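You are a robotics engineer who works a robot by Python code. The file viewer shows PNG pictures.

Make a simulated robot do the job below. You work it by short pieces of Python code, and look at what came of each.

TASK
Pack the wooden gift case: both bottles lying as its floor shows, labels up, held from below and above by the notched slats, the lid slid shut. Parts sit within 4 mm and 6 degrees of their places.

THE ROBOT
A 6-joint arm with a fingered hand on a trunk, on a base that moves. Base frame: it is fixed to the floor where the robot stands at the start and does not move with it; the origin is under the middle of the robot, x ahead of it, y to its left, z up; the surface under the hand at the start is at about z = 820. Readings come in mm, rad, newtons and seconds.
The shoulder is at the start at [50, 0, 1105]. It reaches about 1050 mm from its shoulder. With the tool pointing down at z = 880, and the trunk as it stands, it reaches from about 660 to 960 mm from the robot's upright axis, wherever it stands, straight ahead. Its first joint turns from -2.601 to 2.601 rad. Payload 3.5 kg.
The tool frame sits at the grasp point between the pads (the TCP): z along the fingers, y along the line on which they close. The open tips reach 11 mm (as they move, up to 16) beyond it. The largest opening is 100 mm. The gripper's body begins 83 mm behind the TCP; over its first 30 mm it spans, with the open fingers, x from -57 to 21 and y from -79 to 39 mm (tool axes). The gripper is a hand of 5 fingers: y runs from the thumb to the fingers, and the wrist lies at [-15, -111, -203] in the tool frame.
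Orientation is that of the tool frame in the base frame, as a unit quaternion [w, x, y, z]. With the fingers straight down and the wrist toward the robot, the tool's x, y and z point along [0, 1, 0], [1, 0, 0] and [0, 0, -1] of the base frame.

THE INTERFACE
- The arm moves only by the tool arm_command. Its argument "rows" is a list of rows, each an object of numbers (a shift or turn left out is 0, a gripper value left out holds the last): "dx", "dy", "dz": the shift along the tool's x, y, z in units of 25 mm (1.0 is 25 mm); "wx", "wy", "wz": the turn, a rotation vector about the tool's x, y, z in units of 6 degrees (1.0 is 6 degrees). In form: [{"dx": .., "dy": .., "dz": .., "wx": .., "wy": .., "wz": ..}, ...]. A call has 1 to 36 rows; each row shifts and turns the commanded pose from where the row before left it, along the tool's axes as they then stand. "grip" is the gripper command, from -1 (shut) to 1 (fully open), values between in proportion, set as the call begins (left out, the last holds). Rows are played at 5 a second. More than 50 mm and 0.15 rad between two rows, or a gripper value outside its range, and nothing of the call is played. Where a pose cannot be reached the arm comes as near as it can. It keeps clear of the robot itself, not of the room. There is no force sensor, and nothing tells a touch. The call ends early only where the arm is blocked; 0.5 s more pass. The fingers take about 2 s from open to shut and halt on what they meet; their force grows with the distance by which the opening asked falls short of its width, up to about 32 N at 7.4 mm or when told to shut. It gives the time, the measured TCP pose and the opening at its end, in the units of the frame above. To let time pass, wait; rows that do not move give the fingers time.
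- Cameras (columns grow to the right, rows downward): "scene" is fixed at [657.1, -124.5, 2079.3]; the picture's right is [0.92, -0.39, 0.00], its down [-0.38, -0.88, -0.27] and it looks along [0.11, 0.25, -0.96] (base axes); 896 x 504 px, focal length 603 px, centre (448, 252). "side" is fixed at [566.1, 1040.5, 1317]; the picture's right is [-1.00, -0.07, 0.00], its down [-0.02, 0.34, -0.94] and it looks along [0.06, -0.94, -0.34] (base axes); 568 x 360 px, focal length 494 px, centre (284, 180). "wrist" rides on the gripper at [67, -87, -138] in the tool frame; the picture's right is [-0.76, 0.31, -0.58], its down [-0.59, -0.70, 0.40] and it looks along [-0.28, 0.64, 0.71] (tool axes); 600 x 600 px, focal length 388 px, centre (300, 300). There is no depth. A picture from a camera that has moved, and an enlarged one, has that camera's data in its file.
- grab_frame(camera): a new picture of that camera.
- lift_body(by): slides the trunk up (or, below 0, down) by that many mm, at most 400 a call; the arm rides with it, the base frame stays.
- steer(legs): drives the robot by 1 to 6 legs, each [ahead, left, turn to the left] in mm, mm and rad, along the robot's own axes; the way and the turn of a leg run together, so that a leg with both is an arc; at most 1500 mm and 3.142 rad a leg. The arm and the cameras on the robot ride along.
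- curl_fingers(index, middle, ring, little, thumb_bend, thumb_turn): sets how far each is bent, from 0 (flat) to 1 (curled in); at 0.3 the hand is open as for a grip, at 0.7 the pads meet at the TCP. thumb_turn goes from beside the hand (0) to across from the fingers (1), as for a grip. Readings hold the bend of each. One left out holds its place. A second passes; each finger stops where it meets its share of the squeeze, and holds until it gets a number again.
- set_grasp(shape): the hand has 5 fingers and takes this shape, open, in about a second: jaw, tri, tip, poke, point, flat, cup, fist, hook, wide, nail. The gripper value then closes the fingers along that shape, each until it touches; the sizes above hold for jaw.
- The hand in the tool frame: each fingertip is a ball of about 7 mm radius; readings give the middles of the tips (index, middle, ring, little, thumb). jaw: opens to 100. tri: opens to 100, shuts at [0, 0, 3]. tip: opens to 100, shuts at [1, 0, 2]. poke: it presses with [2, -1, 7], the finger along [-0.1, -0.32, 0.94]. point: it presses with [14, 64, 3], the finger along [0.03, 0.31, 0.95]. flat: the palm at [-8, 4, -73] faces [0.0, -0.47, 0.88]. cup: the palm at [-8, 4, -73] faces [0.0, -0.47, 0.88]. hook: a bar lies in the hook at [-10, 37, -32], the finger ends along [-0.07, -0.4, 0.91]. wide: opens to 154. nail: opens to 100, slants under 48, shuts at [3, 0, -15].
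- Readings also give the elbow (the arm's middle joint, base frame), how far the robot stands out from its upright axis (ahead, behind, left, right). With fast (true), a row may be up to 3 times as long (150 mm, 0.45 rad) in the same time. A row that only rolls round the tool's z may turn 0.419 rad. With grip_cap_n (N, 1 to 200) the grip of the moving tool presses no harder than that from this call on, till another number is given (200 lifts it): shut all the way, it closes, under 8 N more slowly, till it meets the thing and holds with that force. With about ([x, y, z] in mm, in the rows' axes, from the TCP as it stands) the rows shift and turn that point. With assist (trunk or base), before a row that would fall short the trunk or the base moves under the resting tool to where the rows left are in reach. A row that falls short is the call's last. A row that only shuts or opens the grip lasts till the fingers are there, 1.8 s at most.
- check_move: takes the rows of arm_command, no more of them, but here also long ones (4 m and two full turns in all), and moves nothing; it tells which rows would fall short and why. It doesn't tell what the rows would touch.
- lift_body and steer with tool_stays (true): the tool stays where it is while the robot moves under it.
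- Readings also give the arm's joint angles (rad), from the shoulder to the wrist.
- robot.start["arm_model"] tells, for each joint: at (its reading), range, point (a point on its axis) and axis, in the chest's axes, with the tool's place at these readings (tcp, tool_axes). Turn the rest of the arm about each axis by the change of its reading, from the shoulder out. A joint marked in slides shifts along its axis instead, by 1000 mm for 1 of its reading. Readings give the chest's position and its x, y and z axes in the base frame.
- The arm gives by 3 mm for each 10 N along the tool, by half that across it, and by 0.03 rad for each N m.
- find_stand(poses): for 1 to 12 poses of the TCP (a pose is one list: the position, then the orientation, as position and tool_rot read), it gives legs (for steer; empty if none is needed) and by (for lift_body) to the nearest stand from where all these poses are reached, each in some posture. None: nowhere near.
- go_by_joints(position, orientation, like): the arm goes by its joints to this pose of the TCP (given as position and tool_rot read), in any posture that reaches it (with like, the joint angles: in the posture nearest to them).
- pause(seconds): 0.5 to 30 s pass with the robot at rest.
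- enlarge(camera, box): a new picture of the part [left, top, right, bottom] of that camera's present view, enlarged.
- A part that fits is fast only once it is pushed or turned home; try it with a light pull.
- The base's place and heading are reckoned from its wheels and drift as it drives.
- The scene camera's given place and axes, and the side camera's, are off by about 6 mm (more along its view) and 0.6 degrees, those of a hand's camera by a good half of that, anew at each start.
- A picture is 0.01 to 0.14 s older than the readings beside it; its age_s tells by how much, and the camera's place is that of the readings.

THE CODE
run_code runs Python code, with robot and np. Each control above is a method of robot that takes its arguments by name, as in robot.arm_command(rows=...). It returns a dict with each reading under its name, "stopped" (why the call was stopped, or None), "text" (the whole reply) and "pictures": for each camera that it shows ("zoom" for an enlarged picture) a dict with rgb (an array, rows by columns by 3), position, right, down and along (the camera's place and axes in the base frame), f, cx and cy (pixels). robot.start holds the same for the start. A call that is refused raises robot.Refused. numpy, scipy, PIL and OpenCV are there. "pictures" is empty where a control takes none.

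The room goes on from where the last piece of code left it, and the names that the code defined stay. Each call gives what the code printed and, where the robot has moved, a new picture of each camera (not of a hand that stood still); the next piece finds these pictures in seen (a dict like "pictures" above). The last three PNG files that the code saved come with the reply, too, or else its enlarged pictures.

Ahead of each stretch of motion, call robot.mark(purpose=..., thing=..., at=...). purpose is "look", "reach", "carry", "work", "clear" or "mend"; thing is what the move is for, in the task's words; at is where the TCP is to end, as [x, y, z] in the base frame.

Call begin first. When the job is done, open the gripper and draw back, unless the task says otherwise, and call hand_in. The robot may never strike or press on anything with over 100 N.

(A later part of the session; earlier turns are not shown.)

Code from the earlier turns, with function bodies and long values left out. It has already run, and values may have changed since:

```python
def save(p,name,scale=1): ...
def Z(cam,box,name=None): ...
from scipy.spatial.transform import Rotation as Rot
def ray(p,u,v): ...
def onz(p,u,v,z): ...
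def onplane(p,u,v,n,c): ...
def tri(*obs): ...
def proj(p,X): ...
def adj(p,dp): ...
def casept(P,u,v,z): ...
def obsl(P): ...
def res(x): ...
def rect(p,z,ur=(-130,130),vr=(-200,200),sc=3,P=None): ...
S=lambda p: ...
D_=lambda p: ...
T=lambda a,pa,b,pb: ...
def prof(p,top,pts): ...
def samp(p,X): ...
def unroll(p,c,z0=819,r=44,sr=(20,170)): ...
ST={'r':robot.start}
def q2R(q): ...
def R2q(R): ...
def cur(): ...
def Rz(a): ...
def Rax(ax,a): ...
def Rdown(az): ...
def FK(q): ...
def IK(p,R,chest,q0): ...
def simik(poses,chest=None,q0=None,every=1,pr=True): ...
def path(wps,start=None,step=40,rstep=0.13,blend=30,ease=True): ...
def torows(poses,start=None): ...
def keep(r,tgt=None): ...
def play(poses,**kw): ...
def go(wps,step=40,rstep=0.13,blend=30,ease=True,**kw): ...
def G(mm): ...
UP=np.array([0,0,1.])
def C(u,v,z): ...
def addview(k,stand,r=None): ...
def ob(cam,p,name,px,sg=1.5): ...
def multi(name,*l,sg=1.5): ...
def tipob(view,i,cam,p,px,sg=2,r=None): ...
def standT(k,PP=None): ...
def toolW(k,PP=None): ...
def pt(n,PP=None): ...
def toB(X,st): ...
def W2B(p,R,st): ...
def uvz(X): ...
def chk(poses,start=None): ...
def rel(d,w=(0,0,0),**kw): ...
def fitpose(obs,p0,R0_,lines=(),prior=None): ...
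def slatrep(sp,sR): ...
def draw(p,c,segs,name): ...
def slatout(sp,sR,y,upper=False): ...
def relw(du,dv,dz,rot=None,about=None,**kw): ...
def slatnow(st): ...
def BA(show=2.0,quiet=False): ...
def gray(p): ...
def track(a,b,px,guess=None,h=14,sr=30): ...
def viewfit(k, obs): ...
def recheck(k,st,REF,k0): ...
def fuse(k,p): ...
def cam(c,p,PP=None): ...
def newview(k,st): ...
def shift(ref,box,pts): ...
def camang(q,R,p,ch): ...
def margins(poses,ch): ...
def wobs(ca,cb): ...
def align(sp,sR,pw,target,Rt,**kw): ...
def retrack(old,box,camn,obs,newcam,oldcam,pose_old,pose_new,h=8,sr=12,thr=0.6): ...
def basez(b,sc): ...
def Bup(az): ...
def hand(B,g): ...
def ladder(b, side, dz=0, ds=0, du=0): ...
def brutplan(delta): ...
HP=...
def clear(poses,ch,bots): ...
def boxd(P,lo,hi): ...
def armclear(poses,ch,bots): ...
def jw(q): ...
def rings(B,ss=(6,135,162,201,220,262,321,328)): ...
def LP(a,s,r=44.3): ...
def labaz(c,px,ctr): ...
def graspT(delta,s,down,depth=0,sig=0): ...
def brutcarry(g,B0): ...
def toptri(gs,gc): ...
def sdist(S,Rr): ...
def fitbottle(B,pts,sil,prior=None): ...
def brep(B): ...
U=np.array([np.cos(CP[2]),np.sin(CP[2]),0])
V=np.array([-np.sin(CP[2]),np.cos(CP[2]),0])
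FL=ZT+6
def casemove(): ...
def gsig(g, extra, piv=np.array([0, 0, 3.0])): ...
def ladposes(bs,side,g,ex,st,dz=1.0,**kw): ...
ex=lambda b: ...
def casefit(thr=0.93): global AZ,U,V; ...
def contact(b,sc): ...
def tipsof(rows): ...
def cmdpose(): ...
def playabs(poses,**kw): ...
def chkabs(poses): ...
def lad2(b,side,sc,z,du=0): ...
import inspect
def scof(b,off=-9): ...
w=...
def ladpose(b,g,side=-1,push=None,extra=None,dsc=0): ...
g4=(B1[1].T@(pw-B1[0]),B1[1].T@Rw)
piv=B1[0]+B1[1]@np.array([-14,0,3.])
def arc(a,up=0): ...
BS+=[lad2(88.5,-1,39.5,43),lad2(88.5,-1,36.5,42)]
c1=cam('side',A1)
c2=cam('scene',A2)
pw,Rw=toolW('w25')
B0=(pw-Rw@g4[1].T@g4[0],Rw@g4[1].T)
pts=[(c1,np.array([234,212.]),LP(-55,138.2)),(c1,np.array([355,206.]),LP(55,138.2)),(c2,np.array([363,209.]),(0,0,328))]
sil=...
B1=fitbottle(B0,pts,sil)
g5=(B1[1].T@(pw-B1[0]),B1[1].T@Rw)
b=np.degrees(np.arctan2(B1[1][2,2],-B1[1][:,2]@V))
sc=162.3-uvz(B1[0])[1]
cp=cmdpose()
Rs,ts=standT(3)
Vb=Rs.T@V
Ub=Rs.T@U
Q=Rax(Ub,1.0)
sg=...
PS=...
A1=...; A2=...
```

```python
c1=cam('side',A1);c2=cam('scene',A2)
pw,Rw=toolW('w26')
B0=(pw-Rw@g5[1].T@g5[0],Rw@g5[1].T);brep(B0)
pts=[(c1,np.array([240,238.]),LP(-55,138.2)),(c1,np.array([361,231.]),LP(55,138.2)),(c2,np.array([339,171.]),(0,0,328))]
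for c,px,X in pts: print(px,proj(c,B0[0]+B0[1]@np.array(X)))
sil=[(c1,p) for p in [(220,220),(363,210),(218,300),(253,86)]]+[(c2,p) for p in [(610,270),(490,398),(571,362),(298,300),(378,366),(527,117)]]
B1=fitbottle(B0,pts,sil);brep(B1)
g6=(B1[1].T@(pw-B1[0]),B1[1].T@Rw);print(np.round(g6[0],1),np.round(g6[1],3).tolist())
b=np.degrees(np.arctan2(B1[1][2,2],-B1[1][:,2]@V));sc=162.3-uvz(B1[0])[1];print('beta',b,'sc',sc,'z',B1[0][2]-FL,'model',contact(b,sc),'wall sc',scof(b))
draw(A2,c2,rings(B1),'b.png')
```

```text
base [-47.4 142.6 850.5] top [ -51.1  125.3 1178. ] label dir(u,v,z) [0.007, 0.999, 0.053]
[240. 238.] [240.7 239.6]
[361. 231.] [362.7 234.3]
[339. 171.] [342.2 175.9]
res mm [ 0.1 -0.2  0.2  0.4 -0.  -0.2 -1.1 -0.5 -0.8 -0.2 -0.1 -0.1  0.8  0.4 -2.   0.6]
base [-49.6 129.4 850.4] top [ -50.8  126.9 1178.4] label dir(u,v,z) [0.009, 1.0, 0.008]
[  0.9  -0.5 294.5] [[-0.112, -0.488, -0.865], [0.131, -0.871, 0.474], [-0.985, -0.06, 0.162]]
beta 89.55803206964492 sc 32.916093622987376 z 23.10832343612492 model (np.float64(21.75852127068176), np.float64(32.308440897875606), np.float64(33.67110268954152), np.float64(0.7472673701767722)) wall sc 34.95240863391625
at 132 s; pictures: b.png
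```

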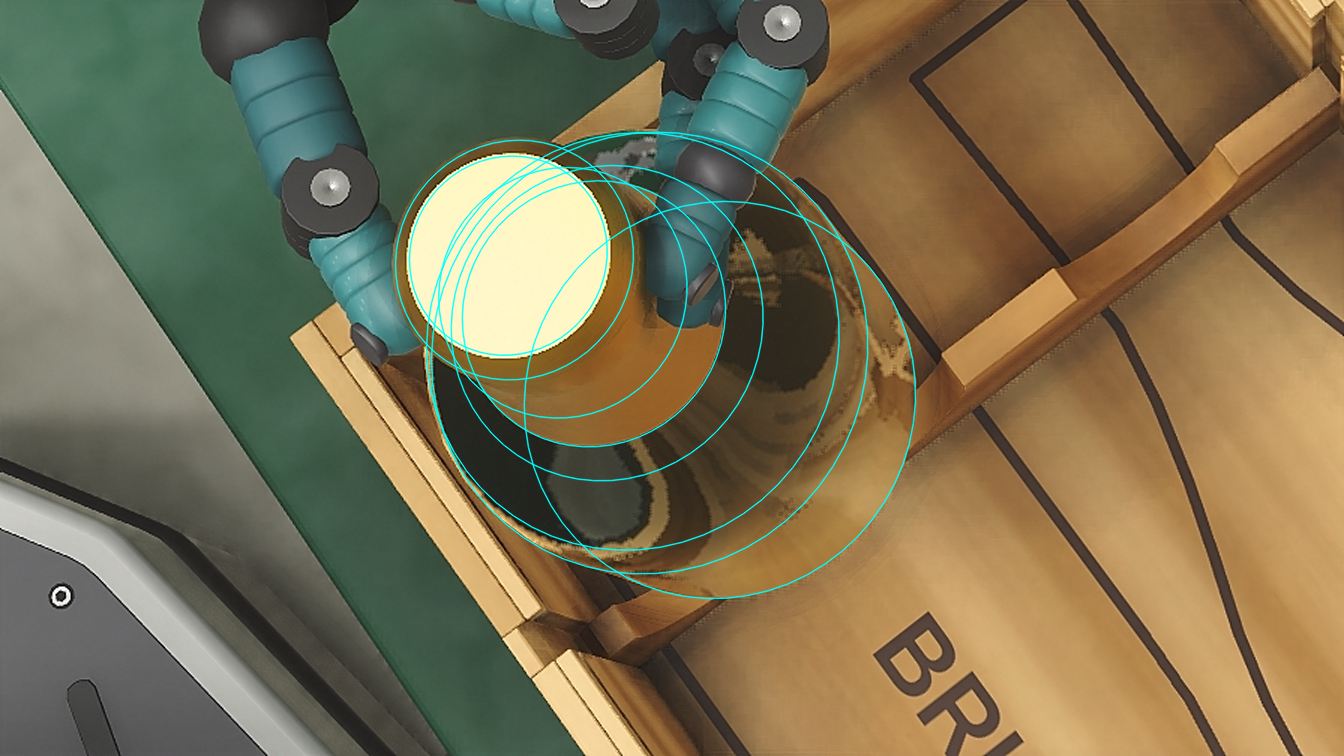

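```python
def lp(b,g=g6):
    return ladpose(b,g,push=np.interp(b,[0,8,20,50,80,88],[0,0.5,0.7,1.2,0.8,0]),extra=np.interp(b,[35,82],[9.5,0]),dsc=np.interp(b,[20,45],[0,-1.0]))
bs=[88.5,86.5]+list(np.arange(84,-0.1,-2.5))+[0]
PS=[W2B(*lp(b),3) for b in bs]
print(PS[0][0],cmdpose()[0])
i=bs.index(51.5)
if chkabs(PS):
    robot.mark(purpose='carry',thing='Brut bottle',at=[float(x) for x in PS[-1][0]])
    r=playabs(PS[:i+1])
    casefit();newview('w27',3)
    A1=Z('side',[250,90,370,210]);A2=Z('scene',[330,350,460,480])
```

```text
[ 577.2   19.9 1144.9] [ 574.3   26.5 1145.1]
check: every row is in reach
fingertips at the last pose, as now bent (base frame): [[656.0, -212.0, 862.0], [663.0, -228.0, 867.0], [654.0, -227.0, 941.0], [663.0, -231.0, 949.0], [618.0, -231.0, 889.0]]
t=135.9 pos [ 616.9 -140.1 1090. ] gap 29.2 stopped None err [-1.2 -1.3  1.7] roterr(deg) [-0.16, -0.58, -0.26]
  q [-0.18, 2.162, 0.0, 0.063, -1.042, -1.651, -0.723] chest [72.0, -32.3, 902.0]
case shift u,v -0.1 5.7 turn -0.10 deg, n=4 res 0.23
at 136 s; pictures: scene, wrist, side, 374_zoom.png, 376_zoom.png, 377_zoom.png
```

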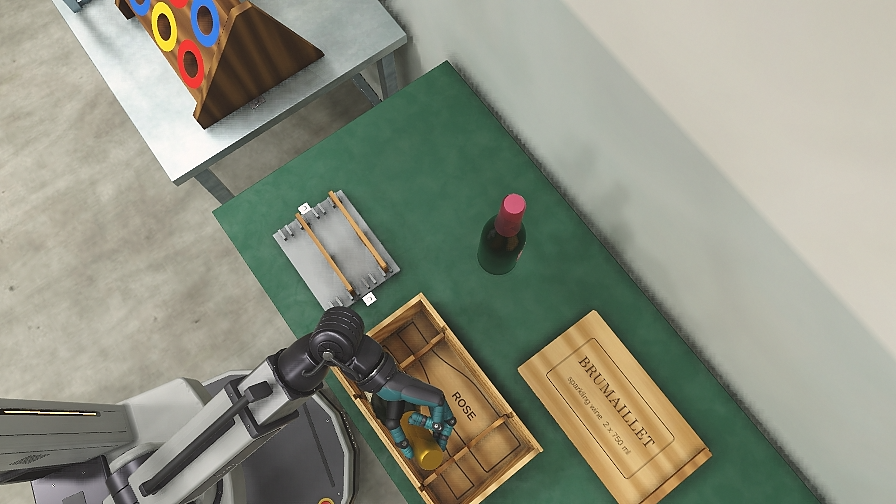

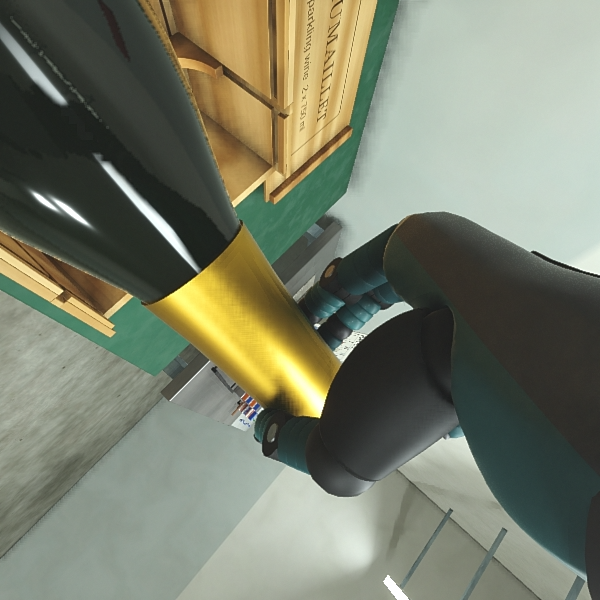

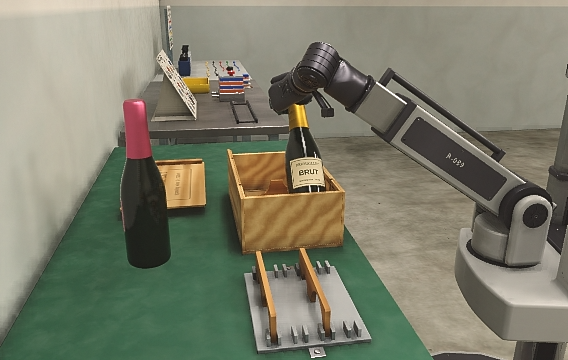

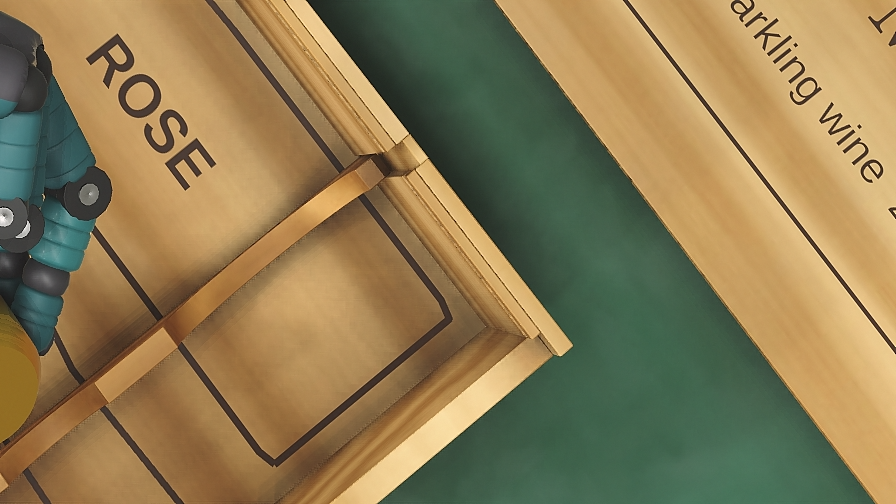

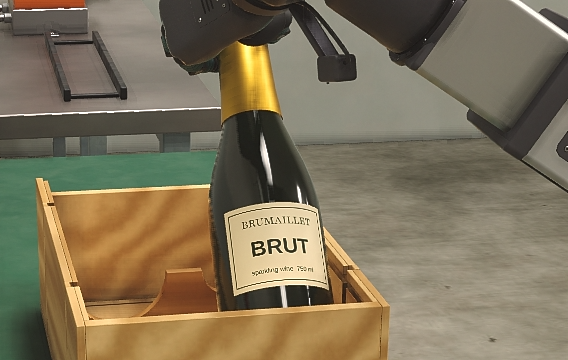

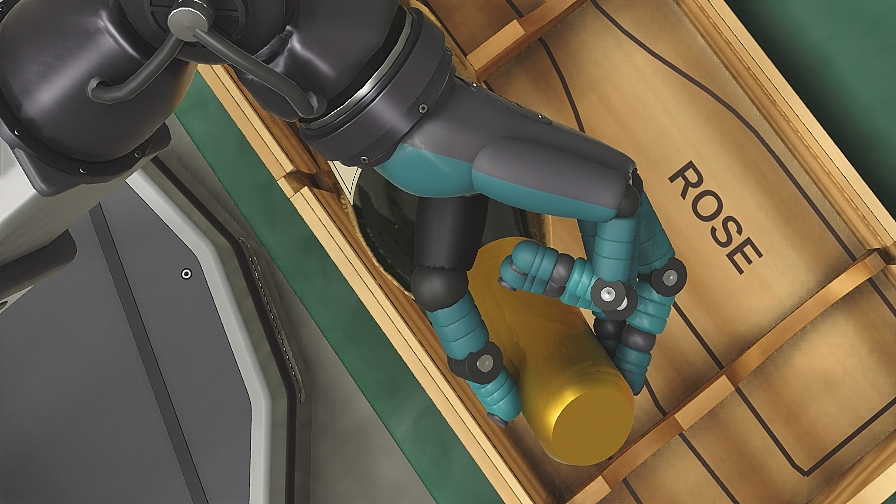

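```python
c1=cam('side',A1);c2=cam('scene',A2)
pw,Rw=toolW('w27')
gx=gsig(g6,6.2)
B0=(pw-Rw@gx[1].T@gx[0],Rw@gx[1].T);brep(B0)
pts=[(c1,np.array([224,213.]),LP(-55,138.2)),(c1,np.array([318,208.]),LP(55,138.2)),(c1,np.array([233,296.]),LP(-55,73.5)),(c1,np.array([329,290.]),LP(55,73.5)),(c2,np.array([591,429.]),(0,0,328))]
for c,px,X in pts: print(px,proj(c,B0[0]+B0[1]@np.array(X)))
sil=[(c1,p) for p in [(209,205),(216,290),(221,115),(282,112),(317,190),(332,295)]]+[(c2,p) for p in [(354,208),(385,270),(633,405),(530,425)]]
B1=fitbottle(B0,pts,sil);brep(B1)
g7=(B1[1].T@(pw-B1[0]),B1[1].T@Rw);print(np.round(g7[0],1),np.round(g7[1],3).tolist(),'sigma',np.degrees(np.arcsin(g7[1][2,2])))
b=np.degrees(np.arctan2(B1[1][2,2],-B1[1][:,2]@V));sc=162.3-uvz(B1[0])[1];print('beta',b,'sc',sc,'z',B1[0][2]-FL,'model',contact(b,sc),'wall sc',scof(b))
draw(A1,c1,rings(B1),'a.png');draw(A2,c2,rings(B1),'b.png')
```

```text
base [-47.6 137.2 857.8] top [ -51.2  -65.8 1115.4] label dir(u,v,z) [-0.002, 0.785, 0.619]
[224. 213.] [223.9 217.1]
[318. 208.] [318.  213.1]
[233. 296.] [232.9 299.3]
[329. 290.] [328.7 294.3]
[591. 429.] [586.4 424.5]
res mm [-0.3  0.2 -0.1  0.6  0.1 -0.7  0.1 -0.3  0.2 -0.3 -0.2 -0.9  0.1  0.7  1.9 -0.7 -4.6 -0.3  0.3 -0.8]
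base [-48.1 138.4 861.8] top [ -50.4  -68.1 1116.6] label dir(u,v,z) [0.004, 0.777, 0.63]
[  1.4   0.2 291.8] [[-0.219, -0.484, -0.847], [0.177, -0.874, 0.453], [-0.96, -0.05, 0.277]] sigma 16.07016117616616
beta 50.98058503855942 sc 23.91516461209727 z 34.47062217233611 model (np.float64(32.37567622474115), np.float64(17.69304397379731), np.float64(24.695893749097483), np.float64(0.9296475462240913)) wall sc 22.854239407767345
at 136 s; pictures: a.png, b.png
```

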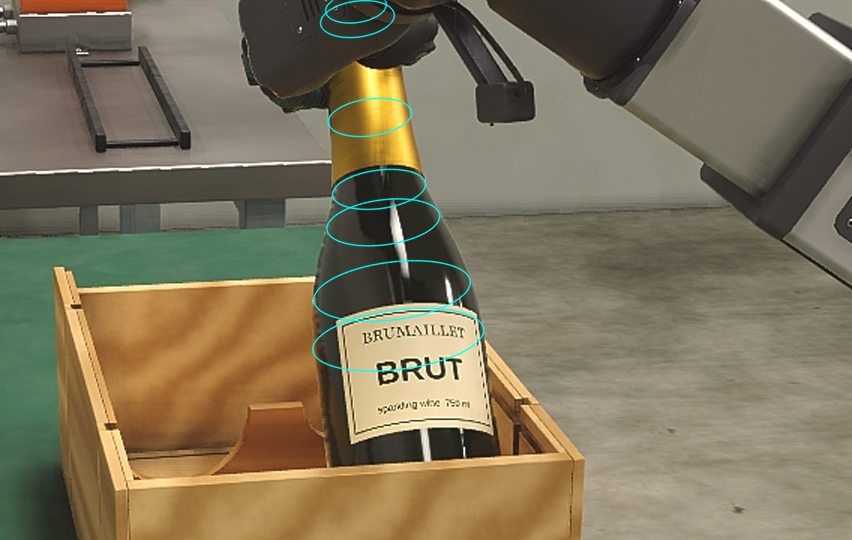

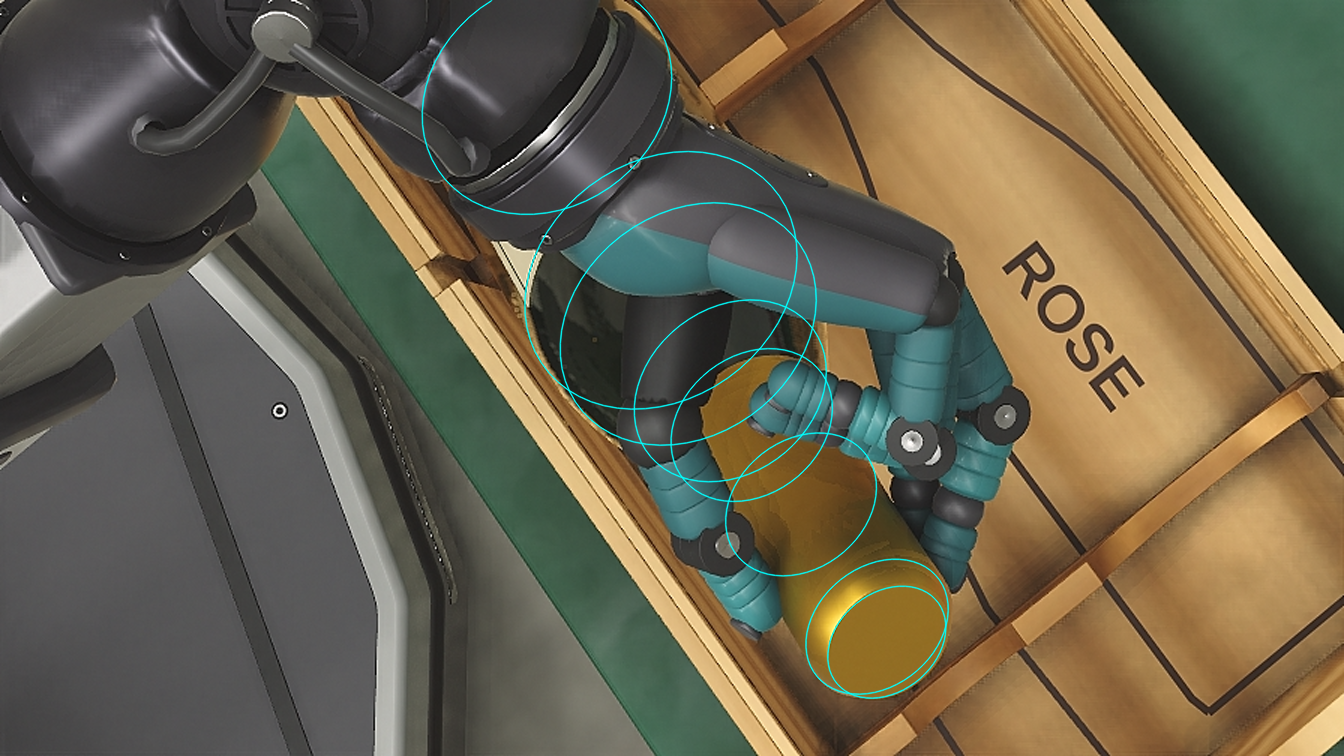

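```python
def lp(b,g=g7):
    return ladpose(b,g,push=np.interp(b,[0,8,20,40,51],[0,0.3,0.5,0.5,-0.5]),extra=np.interp(b,[30,51],[3,0]),dsc=np.interp(b,[0,5,20,45],[-1.3,-2.3,-1.5,0]))
bs=[49.5]+list(np.arange(47,14,-2.5))+[13.5]
PS=[W2B(*lp(b),3) for b in bs]
print(PS[0][0],cmdpose()[0])
if chkabs(PS):
    r=playabs(PS)
    casefit();newview('w28',3)
    A1=Z('side',[250,110,370,230]);A2=Z('scene',[370,394,480,504])
```

```text
[ 618.9 -144.7 1082.6] [ 618.1 -138.5 1088.6]
check: every row is in reach
fingertips at the last pose, as now bent (base frame): [[656.0, -213.0, 919.0], [663.0, -227.0, 928.0], [648.0, -208.0, 998.0], [656.0, -210.0, 1008.0], [617.0, -227.0, 949.0]]
t=139.4 pos [ 639.5 -223.9  937.2] gap 30.4 stopped None err [ 1.1 -3.5 -0.5] roterr(deg) [-0.22, -0.2, -0.35]
  q [0.204, 2.028, 0.0, 0.075, -0.342, -1.646, -0.778] chest [72.3, -32.7, 901.9]
case shift u,v -0.7 4.3 turn 0.10 deg, n=5 res 0.31
at 139 s; pictures: scene, wrist, side, 392_zoom.png, 394_zoom.png, 395_zoom.png
```

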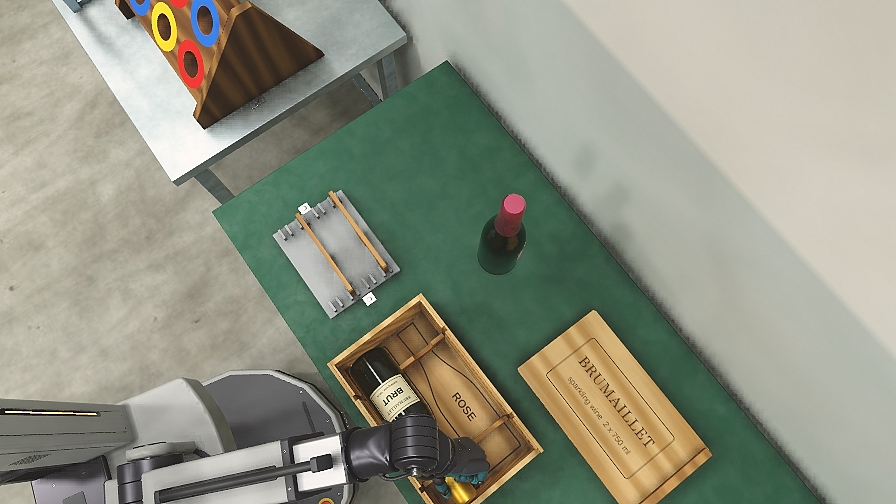

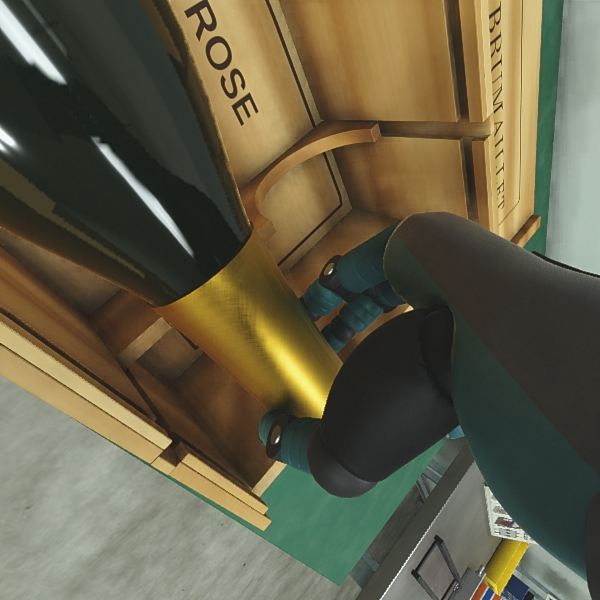

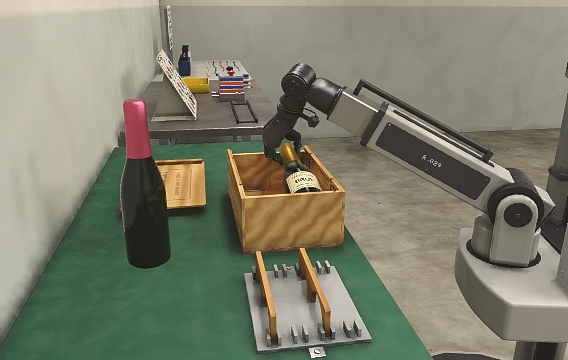

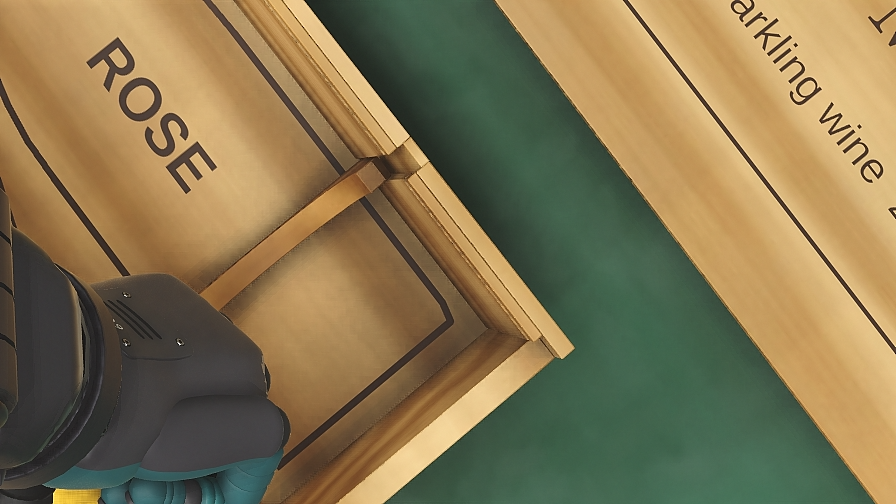

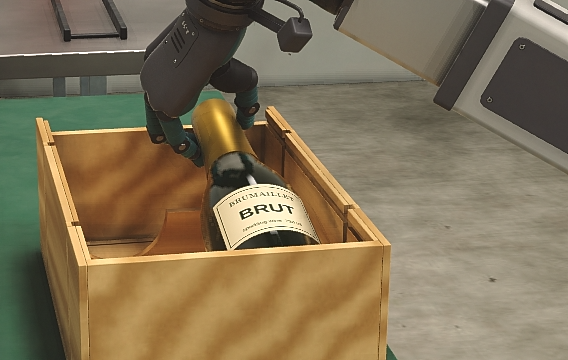

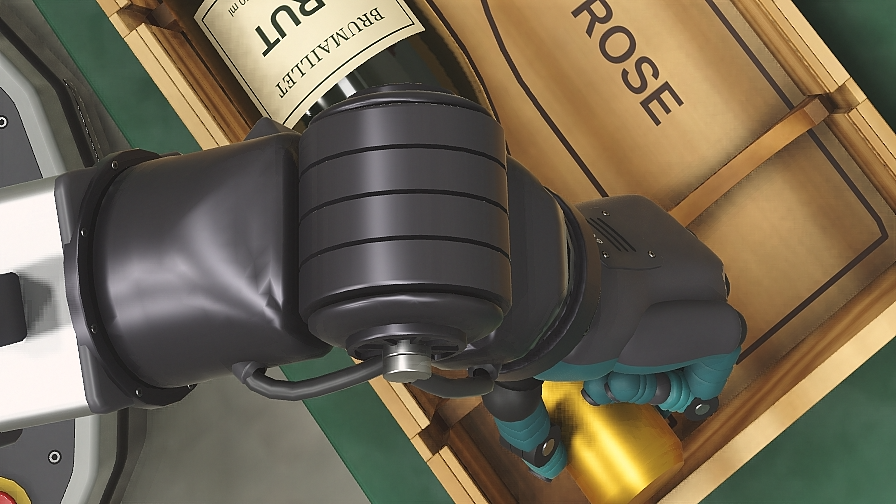

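```python
A3=Z('scene',[335,335,445,445]);A4=Z('scene',[425,460,505,504]);A5=Z('side',[260,130,330,200])
```

```text
at 139 s; pictures: 397_zoom.png, 398_zoom.png, 399_zoom.png
```

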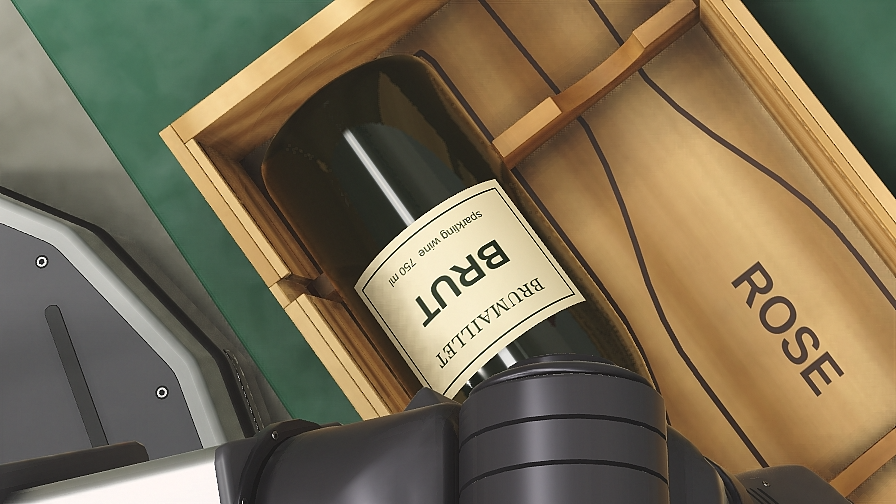

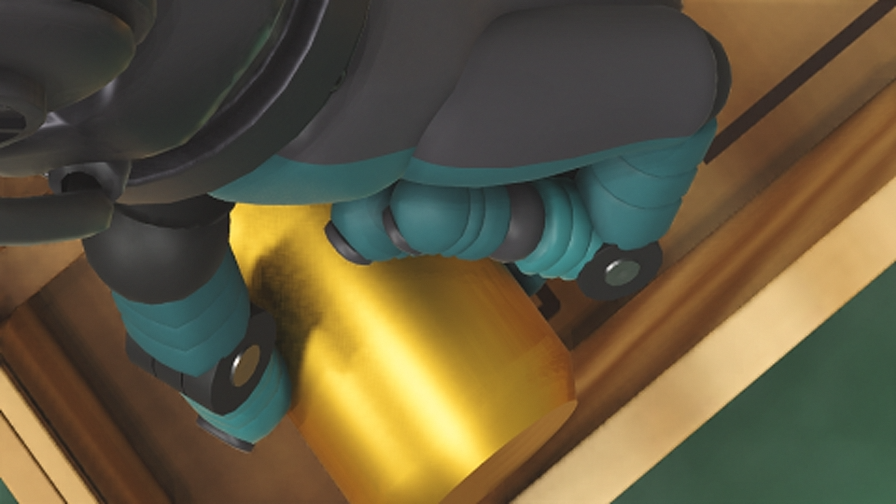

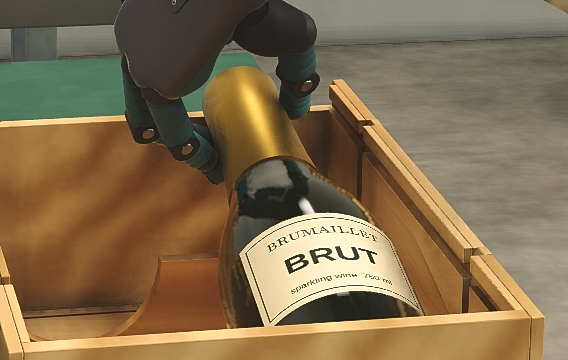

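```python
c3=cam('scene',A3);c4=cam('scene',A4);c5=cam('side',A5)
pw,Rw=toolW('w28')
gx=gsig(g7,3)
B0=(pw-Rw@gx[1].T@gx[0],Rw@gx[1].T);brep(B0)
pts=[(c3,np.array([498,180.]),LP(-55,73.5)),(c3,np.array([355,285.]),LP(55,73.5)),(c3,np.array([585,299.]),LP(-55,138.2)),(c5,np.array([239,255.]),LP(-55,138.2)),(c5,np.array([390,240.]),LP(55,138.2))]
for c,px,X in pts: print(px,proj(c,B0[0]+B0[1]@np.array(X)))
sil=[(c3,p) for p in [(400,55),(320,72),(262,170),(470,115),(295,235)]]+[(c4,p) for p in [(578,402),(572,355),(540,305),(320,460),(530,455)]]+[(c5,p) for p in [(240,66),(203,100),(228,195),(310,160)]]
B1=fitbottle(B0,pts,sil);brep(B1)
g8=(B1[1].T@(pw-B1[0]),B1[1].T@Rw);print(np.round(g8[0],1),np.round(g8[1],3).tolist(),'sigma',np.degrees(np.arcsin(g8[1][2,2])))
b=np.degrees(np.arctan2(B1[1][2,2],-B1[1][:,2]@V));sc=162.3-uvz(B1[0])[1];print('beta',b,'sc',sc,'z',B1[0][2]-FL,'model',contact(b,sc),'plan sc',scof(b))
box=[np.array([C(a,b_,z) for a,b_ in [(-99.5,-172),(99.5,-172),(99.5,172),(-99.5,172),(-99.5,-172)]]) for z in (932,946.9,FL)]
draw(A3,c3,rings(B1,(0,6,135,162))+box[1:],'a.png');draw(A4,c4,rings(B1)+box[:1],'b.png');draw(A5,c5,rings(B1)+box[:1],'c.png')
```

```text
base [-45.5 153.9 867. ] top [ -49.1 -164.7  944.9] label dir(u,v,z) [0.002, 0.238, 0.971]
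[498. 180.] [501.4 173.3]
[355. 285.] [359.4 281.3]
[585. 299.] [589.6 295.2]
[239. 255.] [234.4 255.5]
[390. 240.] [387.6 246.9]
res mm [-0.7 -0.6 -0.3  1.1  0.8 -0.1 -0.5  0.1  0.3 -0.3 -0.4  6.1 -0.   0.4  0.6  0.3  0.7  0.4  0.5  0.1  0.1 -0.4 -0.8 -0.7]
base [-51.  153.1 868.4] top [ -48.3 -165.4  946.7] label dir(u,v,z) [0.045, 0.239, 0.97]
[ -0.2   0.4 290.5] [[-0.27, -0.445, -0.854], [0.17, -0.895, 0.413], [-0.948, -0.034, 0.317]] sigma 18.4821385591595
beta 13.814848283291731 sc 9.20766860015442 z 41.06269684482186 model (np.float64(41.294476242136334), 0, np.float64(0.0), np.float64(1.0)) plan sc 7.523514663754254
at 139 s; pictures: a.png, b.png, c.png
```

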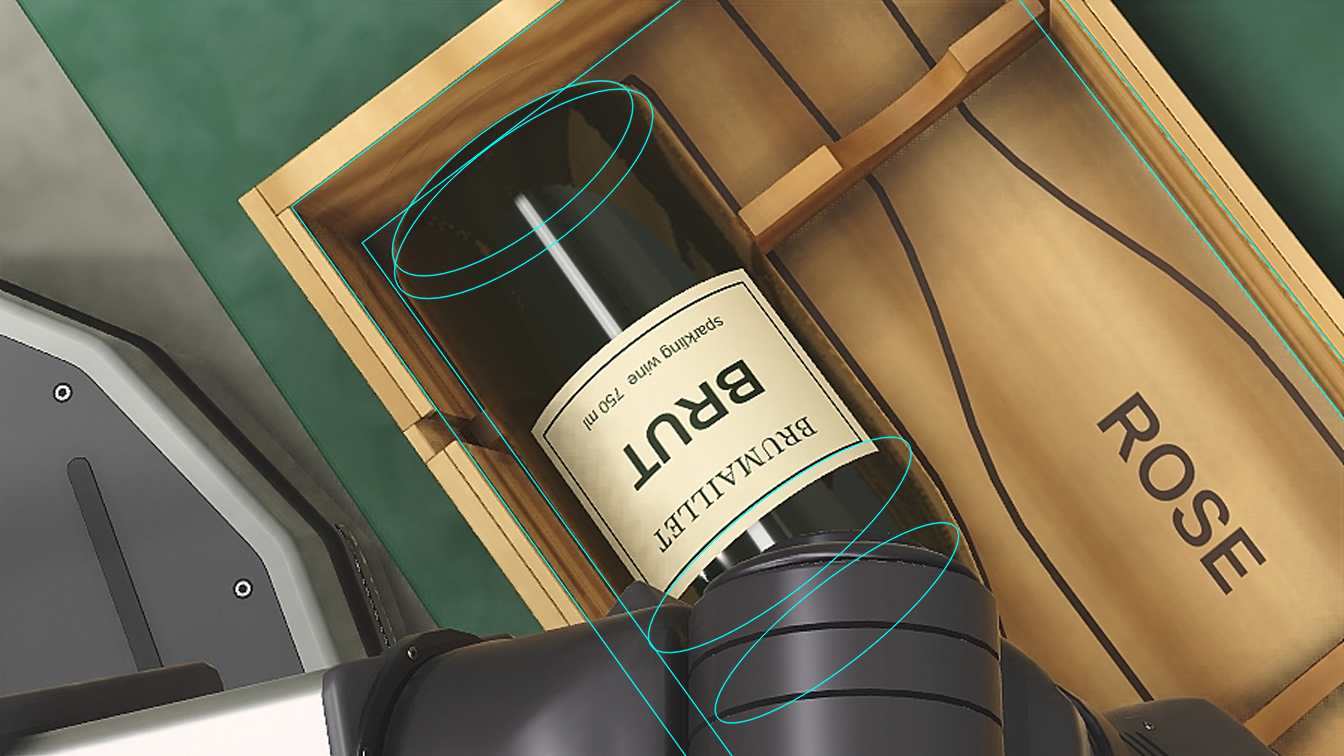

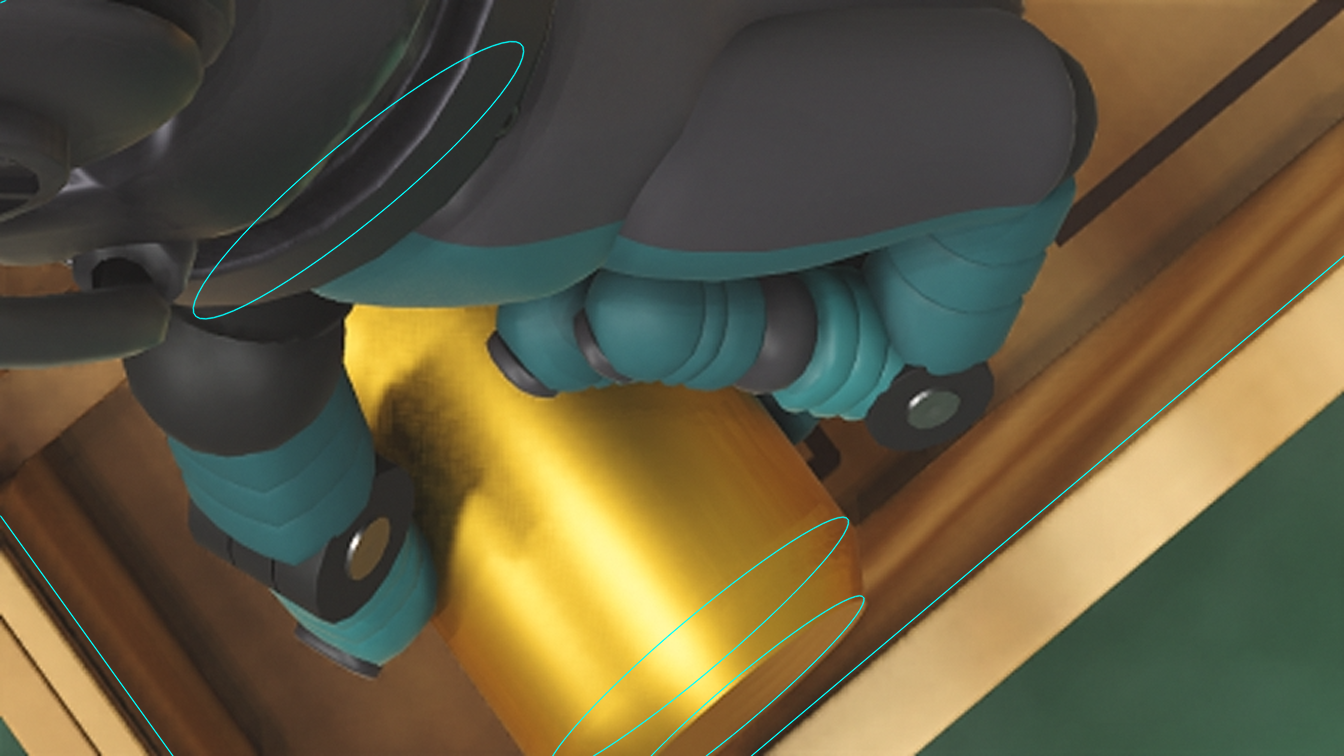

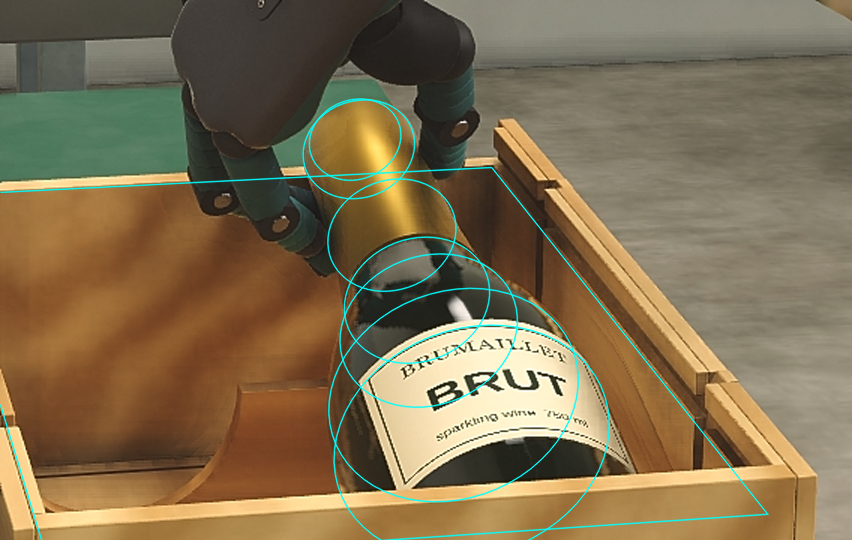

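```python
def lp(b,g=g8):
    bb=max(b,0);sc=scof(bb)+np.interp(b,[0,6,11,13.8],[-4.0,-4.3,-3.5,-1.8])
    z=basez(bb,scof(bb)) if b>=0 else 51.5-b*1.08
    B=lad2(b,-1,sc,z,du=0.5)
    Q=Rax(B[1][:,2],0)
    return hand((B[0],B[1]),g)
e=lp(13.8);print(W2B(*e,3)[0],cmdpose()[0],np.degrees(Rot.from_matrix(W2B(*e,3)[1]@cmdpose()[1].T).as_rotvec()))
e=lp(-0.6);print('tcp',uvz(e[0]))
ft=np.array(ST['r']['fingertips']);print(ft)
for nm,P in [('lf PIP',[-49,-5,-35]),('lf MCP',[-57,15,-75]),('index out',ft[0]+[8,0,0]),('index dip',[19,38,-14]),('index pip',[22,45,-40]),('mid',ft[1]+[-8,0,0]),('thumb',ft[4]+[0,-8,0]),('thumb ip',[5,-48,-22]),('thumb mcp',[5,-55,-60])]:
    print(nm,uvz(e[0]-V*3+e[1]@np.array(P)))
```

```text
[ 638.6 -220.7  937.7] [ 638.3 -220.4  937.7] [ 0.5 -2.6 -0.3]
tcp [ -48.9 -124.2  876.2]
[[  8.9  25.2   3.9]
 [-12.2  24.6   4. ]
 [-23.7 -19.  -54.8]
 [-32.4 -17.  -62.8]
 [ -2.7 -23.9   1.1]]
lf PIP [ -30.5 -163.2  921.2]
lf MCP [   5.2 -157.7  948.6]
index out [ -30.8 -111.4  857.3]
index dip [ -12.3 -103.4  866.4]
index pip [  4.2 -92.2 884.8]
mid [ -25.1 -146.7  867.1]
thumb [ -77.4 -131.4  890.2]
thumb ip [ -83.6 -117.5  915.1]
thumb mcp [ -74.2 -106.1  950.8]
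at 139 s; pictures: scene, wrist, side
```

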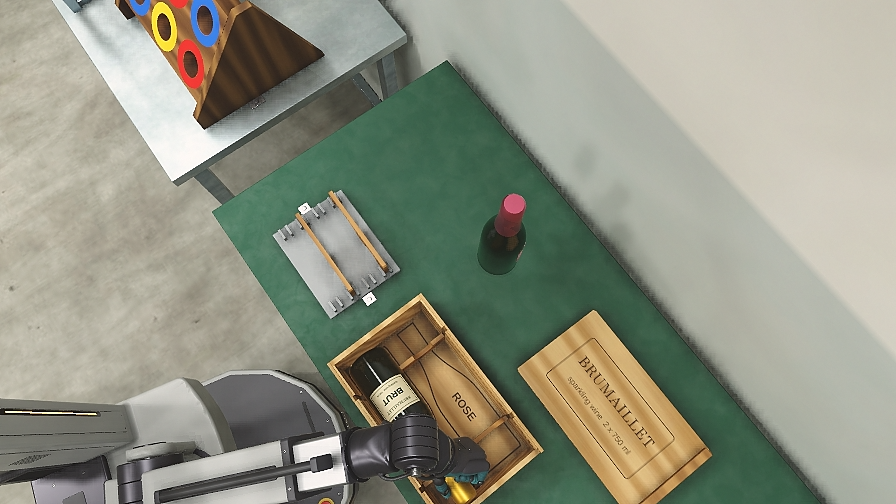

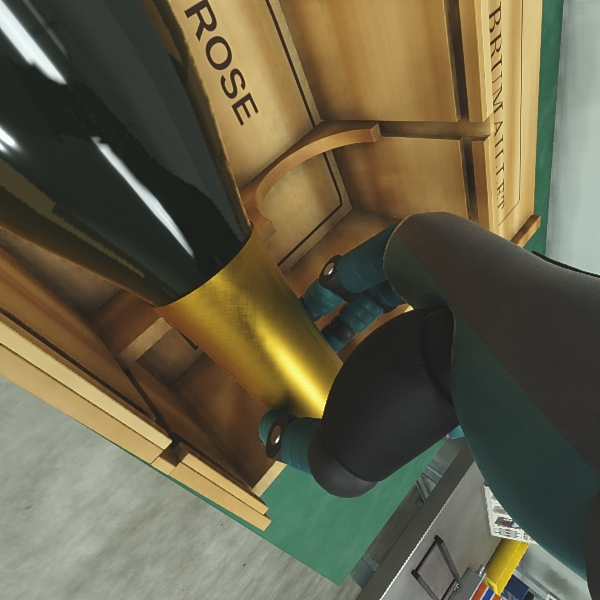

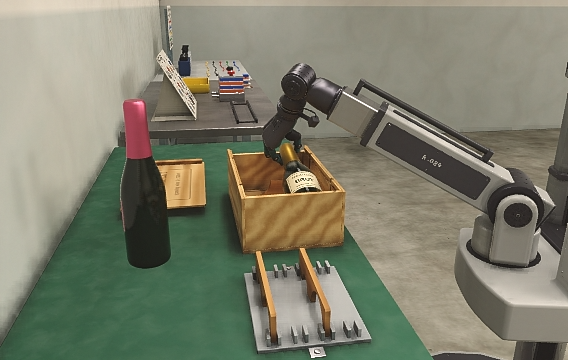

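```python
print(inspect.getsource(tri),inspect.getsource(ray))
W=robot.grab_frame(camera='wrist')['pictures']['wrist'];cw=cam('w28',W)
A6=Z('wrist',[250,200,430,380])
X=tri([(c5,(186,149)),(cw,(330,271))]) if True else None
print(X)
```

```text
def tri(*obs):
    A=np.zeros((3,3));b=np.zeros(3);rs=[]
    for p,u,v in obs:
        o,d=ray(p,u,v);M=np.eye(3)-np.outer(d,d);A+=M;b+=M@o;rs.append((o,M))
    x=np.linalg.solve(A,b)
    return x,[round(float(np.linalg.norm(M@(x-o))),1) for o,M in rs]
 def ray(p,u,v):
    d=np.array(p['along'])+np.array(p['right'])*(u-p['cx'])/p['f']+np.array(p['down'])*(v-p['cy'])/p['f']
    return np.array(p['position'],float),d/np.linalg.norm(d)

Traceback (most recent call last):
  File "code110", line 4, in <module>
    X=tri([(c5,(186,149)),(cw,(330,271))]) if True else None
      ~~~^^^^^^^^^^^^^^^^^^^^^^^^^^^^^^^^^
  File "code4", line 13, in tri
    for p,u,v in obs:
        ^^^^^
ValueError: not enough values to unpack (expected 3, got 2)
at 139 s; pictures: 408_zoom.png
```

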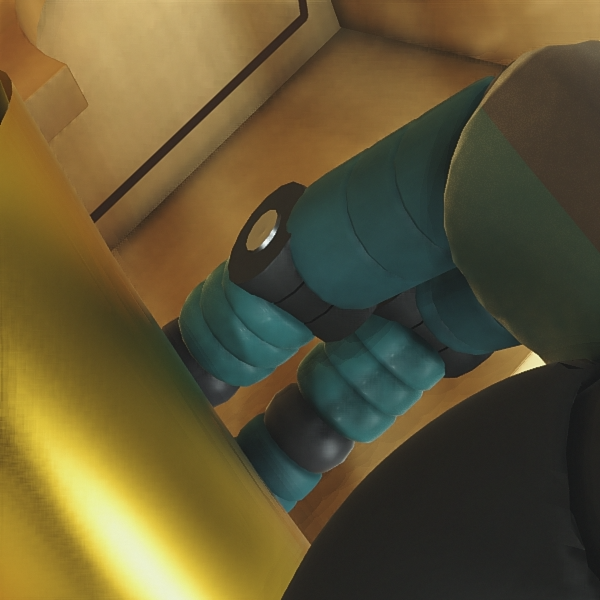

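```python
for px in [(186,149),(149,133)]:
    X,res=tri((c5,*px),(cw,329,269));print(px,res,Rw.T@(X-pw))
X,res=tri((c5,309,84),(cw,275,437));print('thumb',res,Rw.T@(X-pw))
# scene view at w26 was along tool x
print(HP.shape)
```

```text
(186, 149) [0.3, 0.3] [ 18.9  31.8 -35.2]
(149, 133) [9.1, 9.1] [  8.9  42.3 -34.2]
thumb [0.7, 0.7] [  7.1 -37.6 -19. ]
(9, 3)
at 139 s; pictures: none, as the robot has not moved
```

```python
o,d=ray(c4,622,271);o=Rw.T@(o-pw);d=Rw.T@d
for x in(-46,-49,-52): print('little PIP disc',o+d*(x-o[0])/d[0])
o,d=ray(c4,246,364);o=Rw.T@(o-pw);d=Rw.T@d;print('thumb disc -x side',o+d*(-12-o[0])/d[0])
a_=np.linspace(0,2*np.pi,16)
def disc(c,r): return np.array([[c[0],c[1]+r*np.cos(t),c[2]+r*np.sin(t)] for t in a_])
IDX=np.vstack([disc((18.9,31.8,-35.2),9),disc((17.5,33,-22),7),disc((17,32,-11),6),disc((16,25.2,3.9),4)])
LIT=np.vstack([disc((-49,5,-42),9),disc((-50,10,-55),8),disc((-57,15,-75),10)])
for ex in (0,-2,-4,-6,-8):
    e=lp(-0.6,gsig(g8,ex));p=e[0]-V*3
    I=np.array([uvz(p+e[1]@q) for q in IDX]);L=np.array([uvz(p+e[1]@q) for q in LIT])
    di=np.hypot(np.maximum(-104.1-I[:,1],0),np.maximum(I[:,2]-879.1,0))-np.where((I[:,1]>-104.1)&(I[:,2]<879.1),np.minimum(I[:,1]+104.1,879.1-I[:,2]),0)
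    dl=np.hypot(np.maximum(L[:,1]+172,0),np.maximum(L[:,2]-932,0))
    print(ex,'index',di.min().round(1),I[di.argmin()],'little',dl.min().round(1),L[dl.argmin()],margins([W2B(*e,3)],ST['r']['chest position']).round(1))
```

```text
little PIP disc [-46.   12.3 -34.7]
little PIP disc [-49.    8.6 -40.8]
little PIP disc [-52.    5.  -46.9]
thumb disc -x side [-12.  -33.9 -18.6]
0 index -2.7 [  -6.3 -101.4  875.4] little 8.6 [ -23.2 -163.4  915.5] [[551.5  94.3  45.   21.4]]
-2 index -2.0 [  -5.9 -102.1  876.2] little 6.9 [ -23.7 -165.1  914.3] [[556.2  95.3  44.6  21.4]]
-4 index -1.2 [  -5.5 -102.9  876.9] little 5.2 [ -24.3 -166.8  913.1] [[560.8  96.3  44.3  21.3]]
-6 index -0.4 [  -5.1 -103.7  877.7] little 3.6 [ -24.8 -168.4  911.8] [[565.3  97.3  44.   21.2]]
-8 index 0.5 [  -4.8 -104.6  878.3] little 2.0 [ -25.4 -170.   910.5] [[569.7  98.2  43.8  21.1]]
at 139 s; pictures: none, as the robot has not moved
```

```python
bs=[13,11.5,9.5,7.5,5.5,3.5,2,0.8,0]
PS=[]
for b in bs:
    g=gsig(g8,np.interp(b,[3,13.8],[-3,0]));p,R=lp(b,g)
    ax=lad2(b,-1,0,0)[1][:,2];f=np.interp(b,[5,13.8],[0,1])
    # undo the label's 2.6 degree roll gradually
    R0=W2B(p,R,3);w=Rot.from_matrix(cmdpose()[1]@W2B(*lp(13.8),3)[1].T).as_rotvec() if b==13 else w
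    PS.append((R0[0],Rot.from_rotvec(w*f).as_matrix()@R0[1]))
if chkabs(PS):
    r=playabs(PS)
    casefit();newview('w29',3)
    A3=Z('scene',[335,335,445,445]);A4=Z('scene',[425,460,505,504]);A5=Z('side',[260,130,330,200])
```

```text
check: every row is in reach
fingertips at the last pose, as now bent (base frame): [[655.0, -207.0, 862.0], [663.0, -225.0, 867.0], [650.0, -225.0, 940.0], [658.0, -230.0, 948.0], [618.0, -229.0, 888.0]]
t=141.6 pos [ 639.6 -223.5  878.2] gap 30.5 stopped None err [ 1.2 -4.  -0.5] roterr(deg) [-0.09, 0.0, -0.05]
  q [0.318, 1.946, 0.0, 0.08, -0.058, -1.67, -0.75] chest [72.2, -32.8, 901.9]
case shift u,v -0.7 4.4 turn 0.10 deg, n=5 res 0.08
at 142 s; pictures: scene, wrist, side, 424_zoom.png, 425_zoom.png, 426_zoom.png
```

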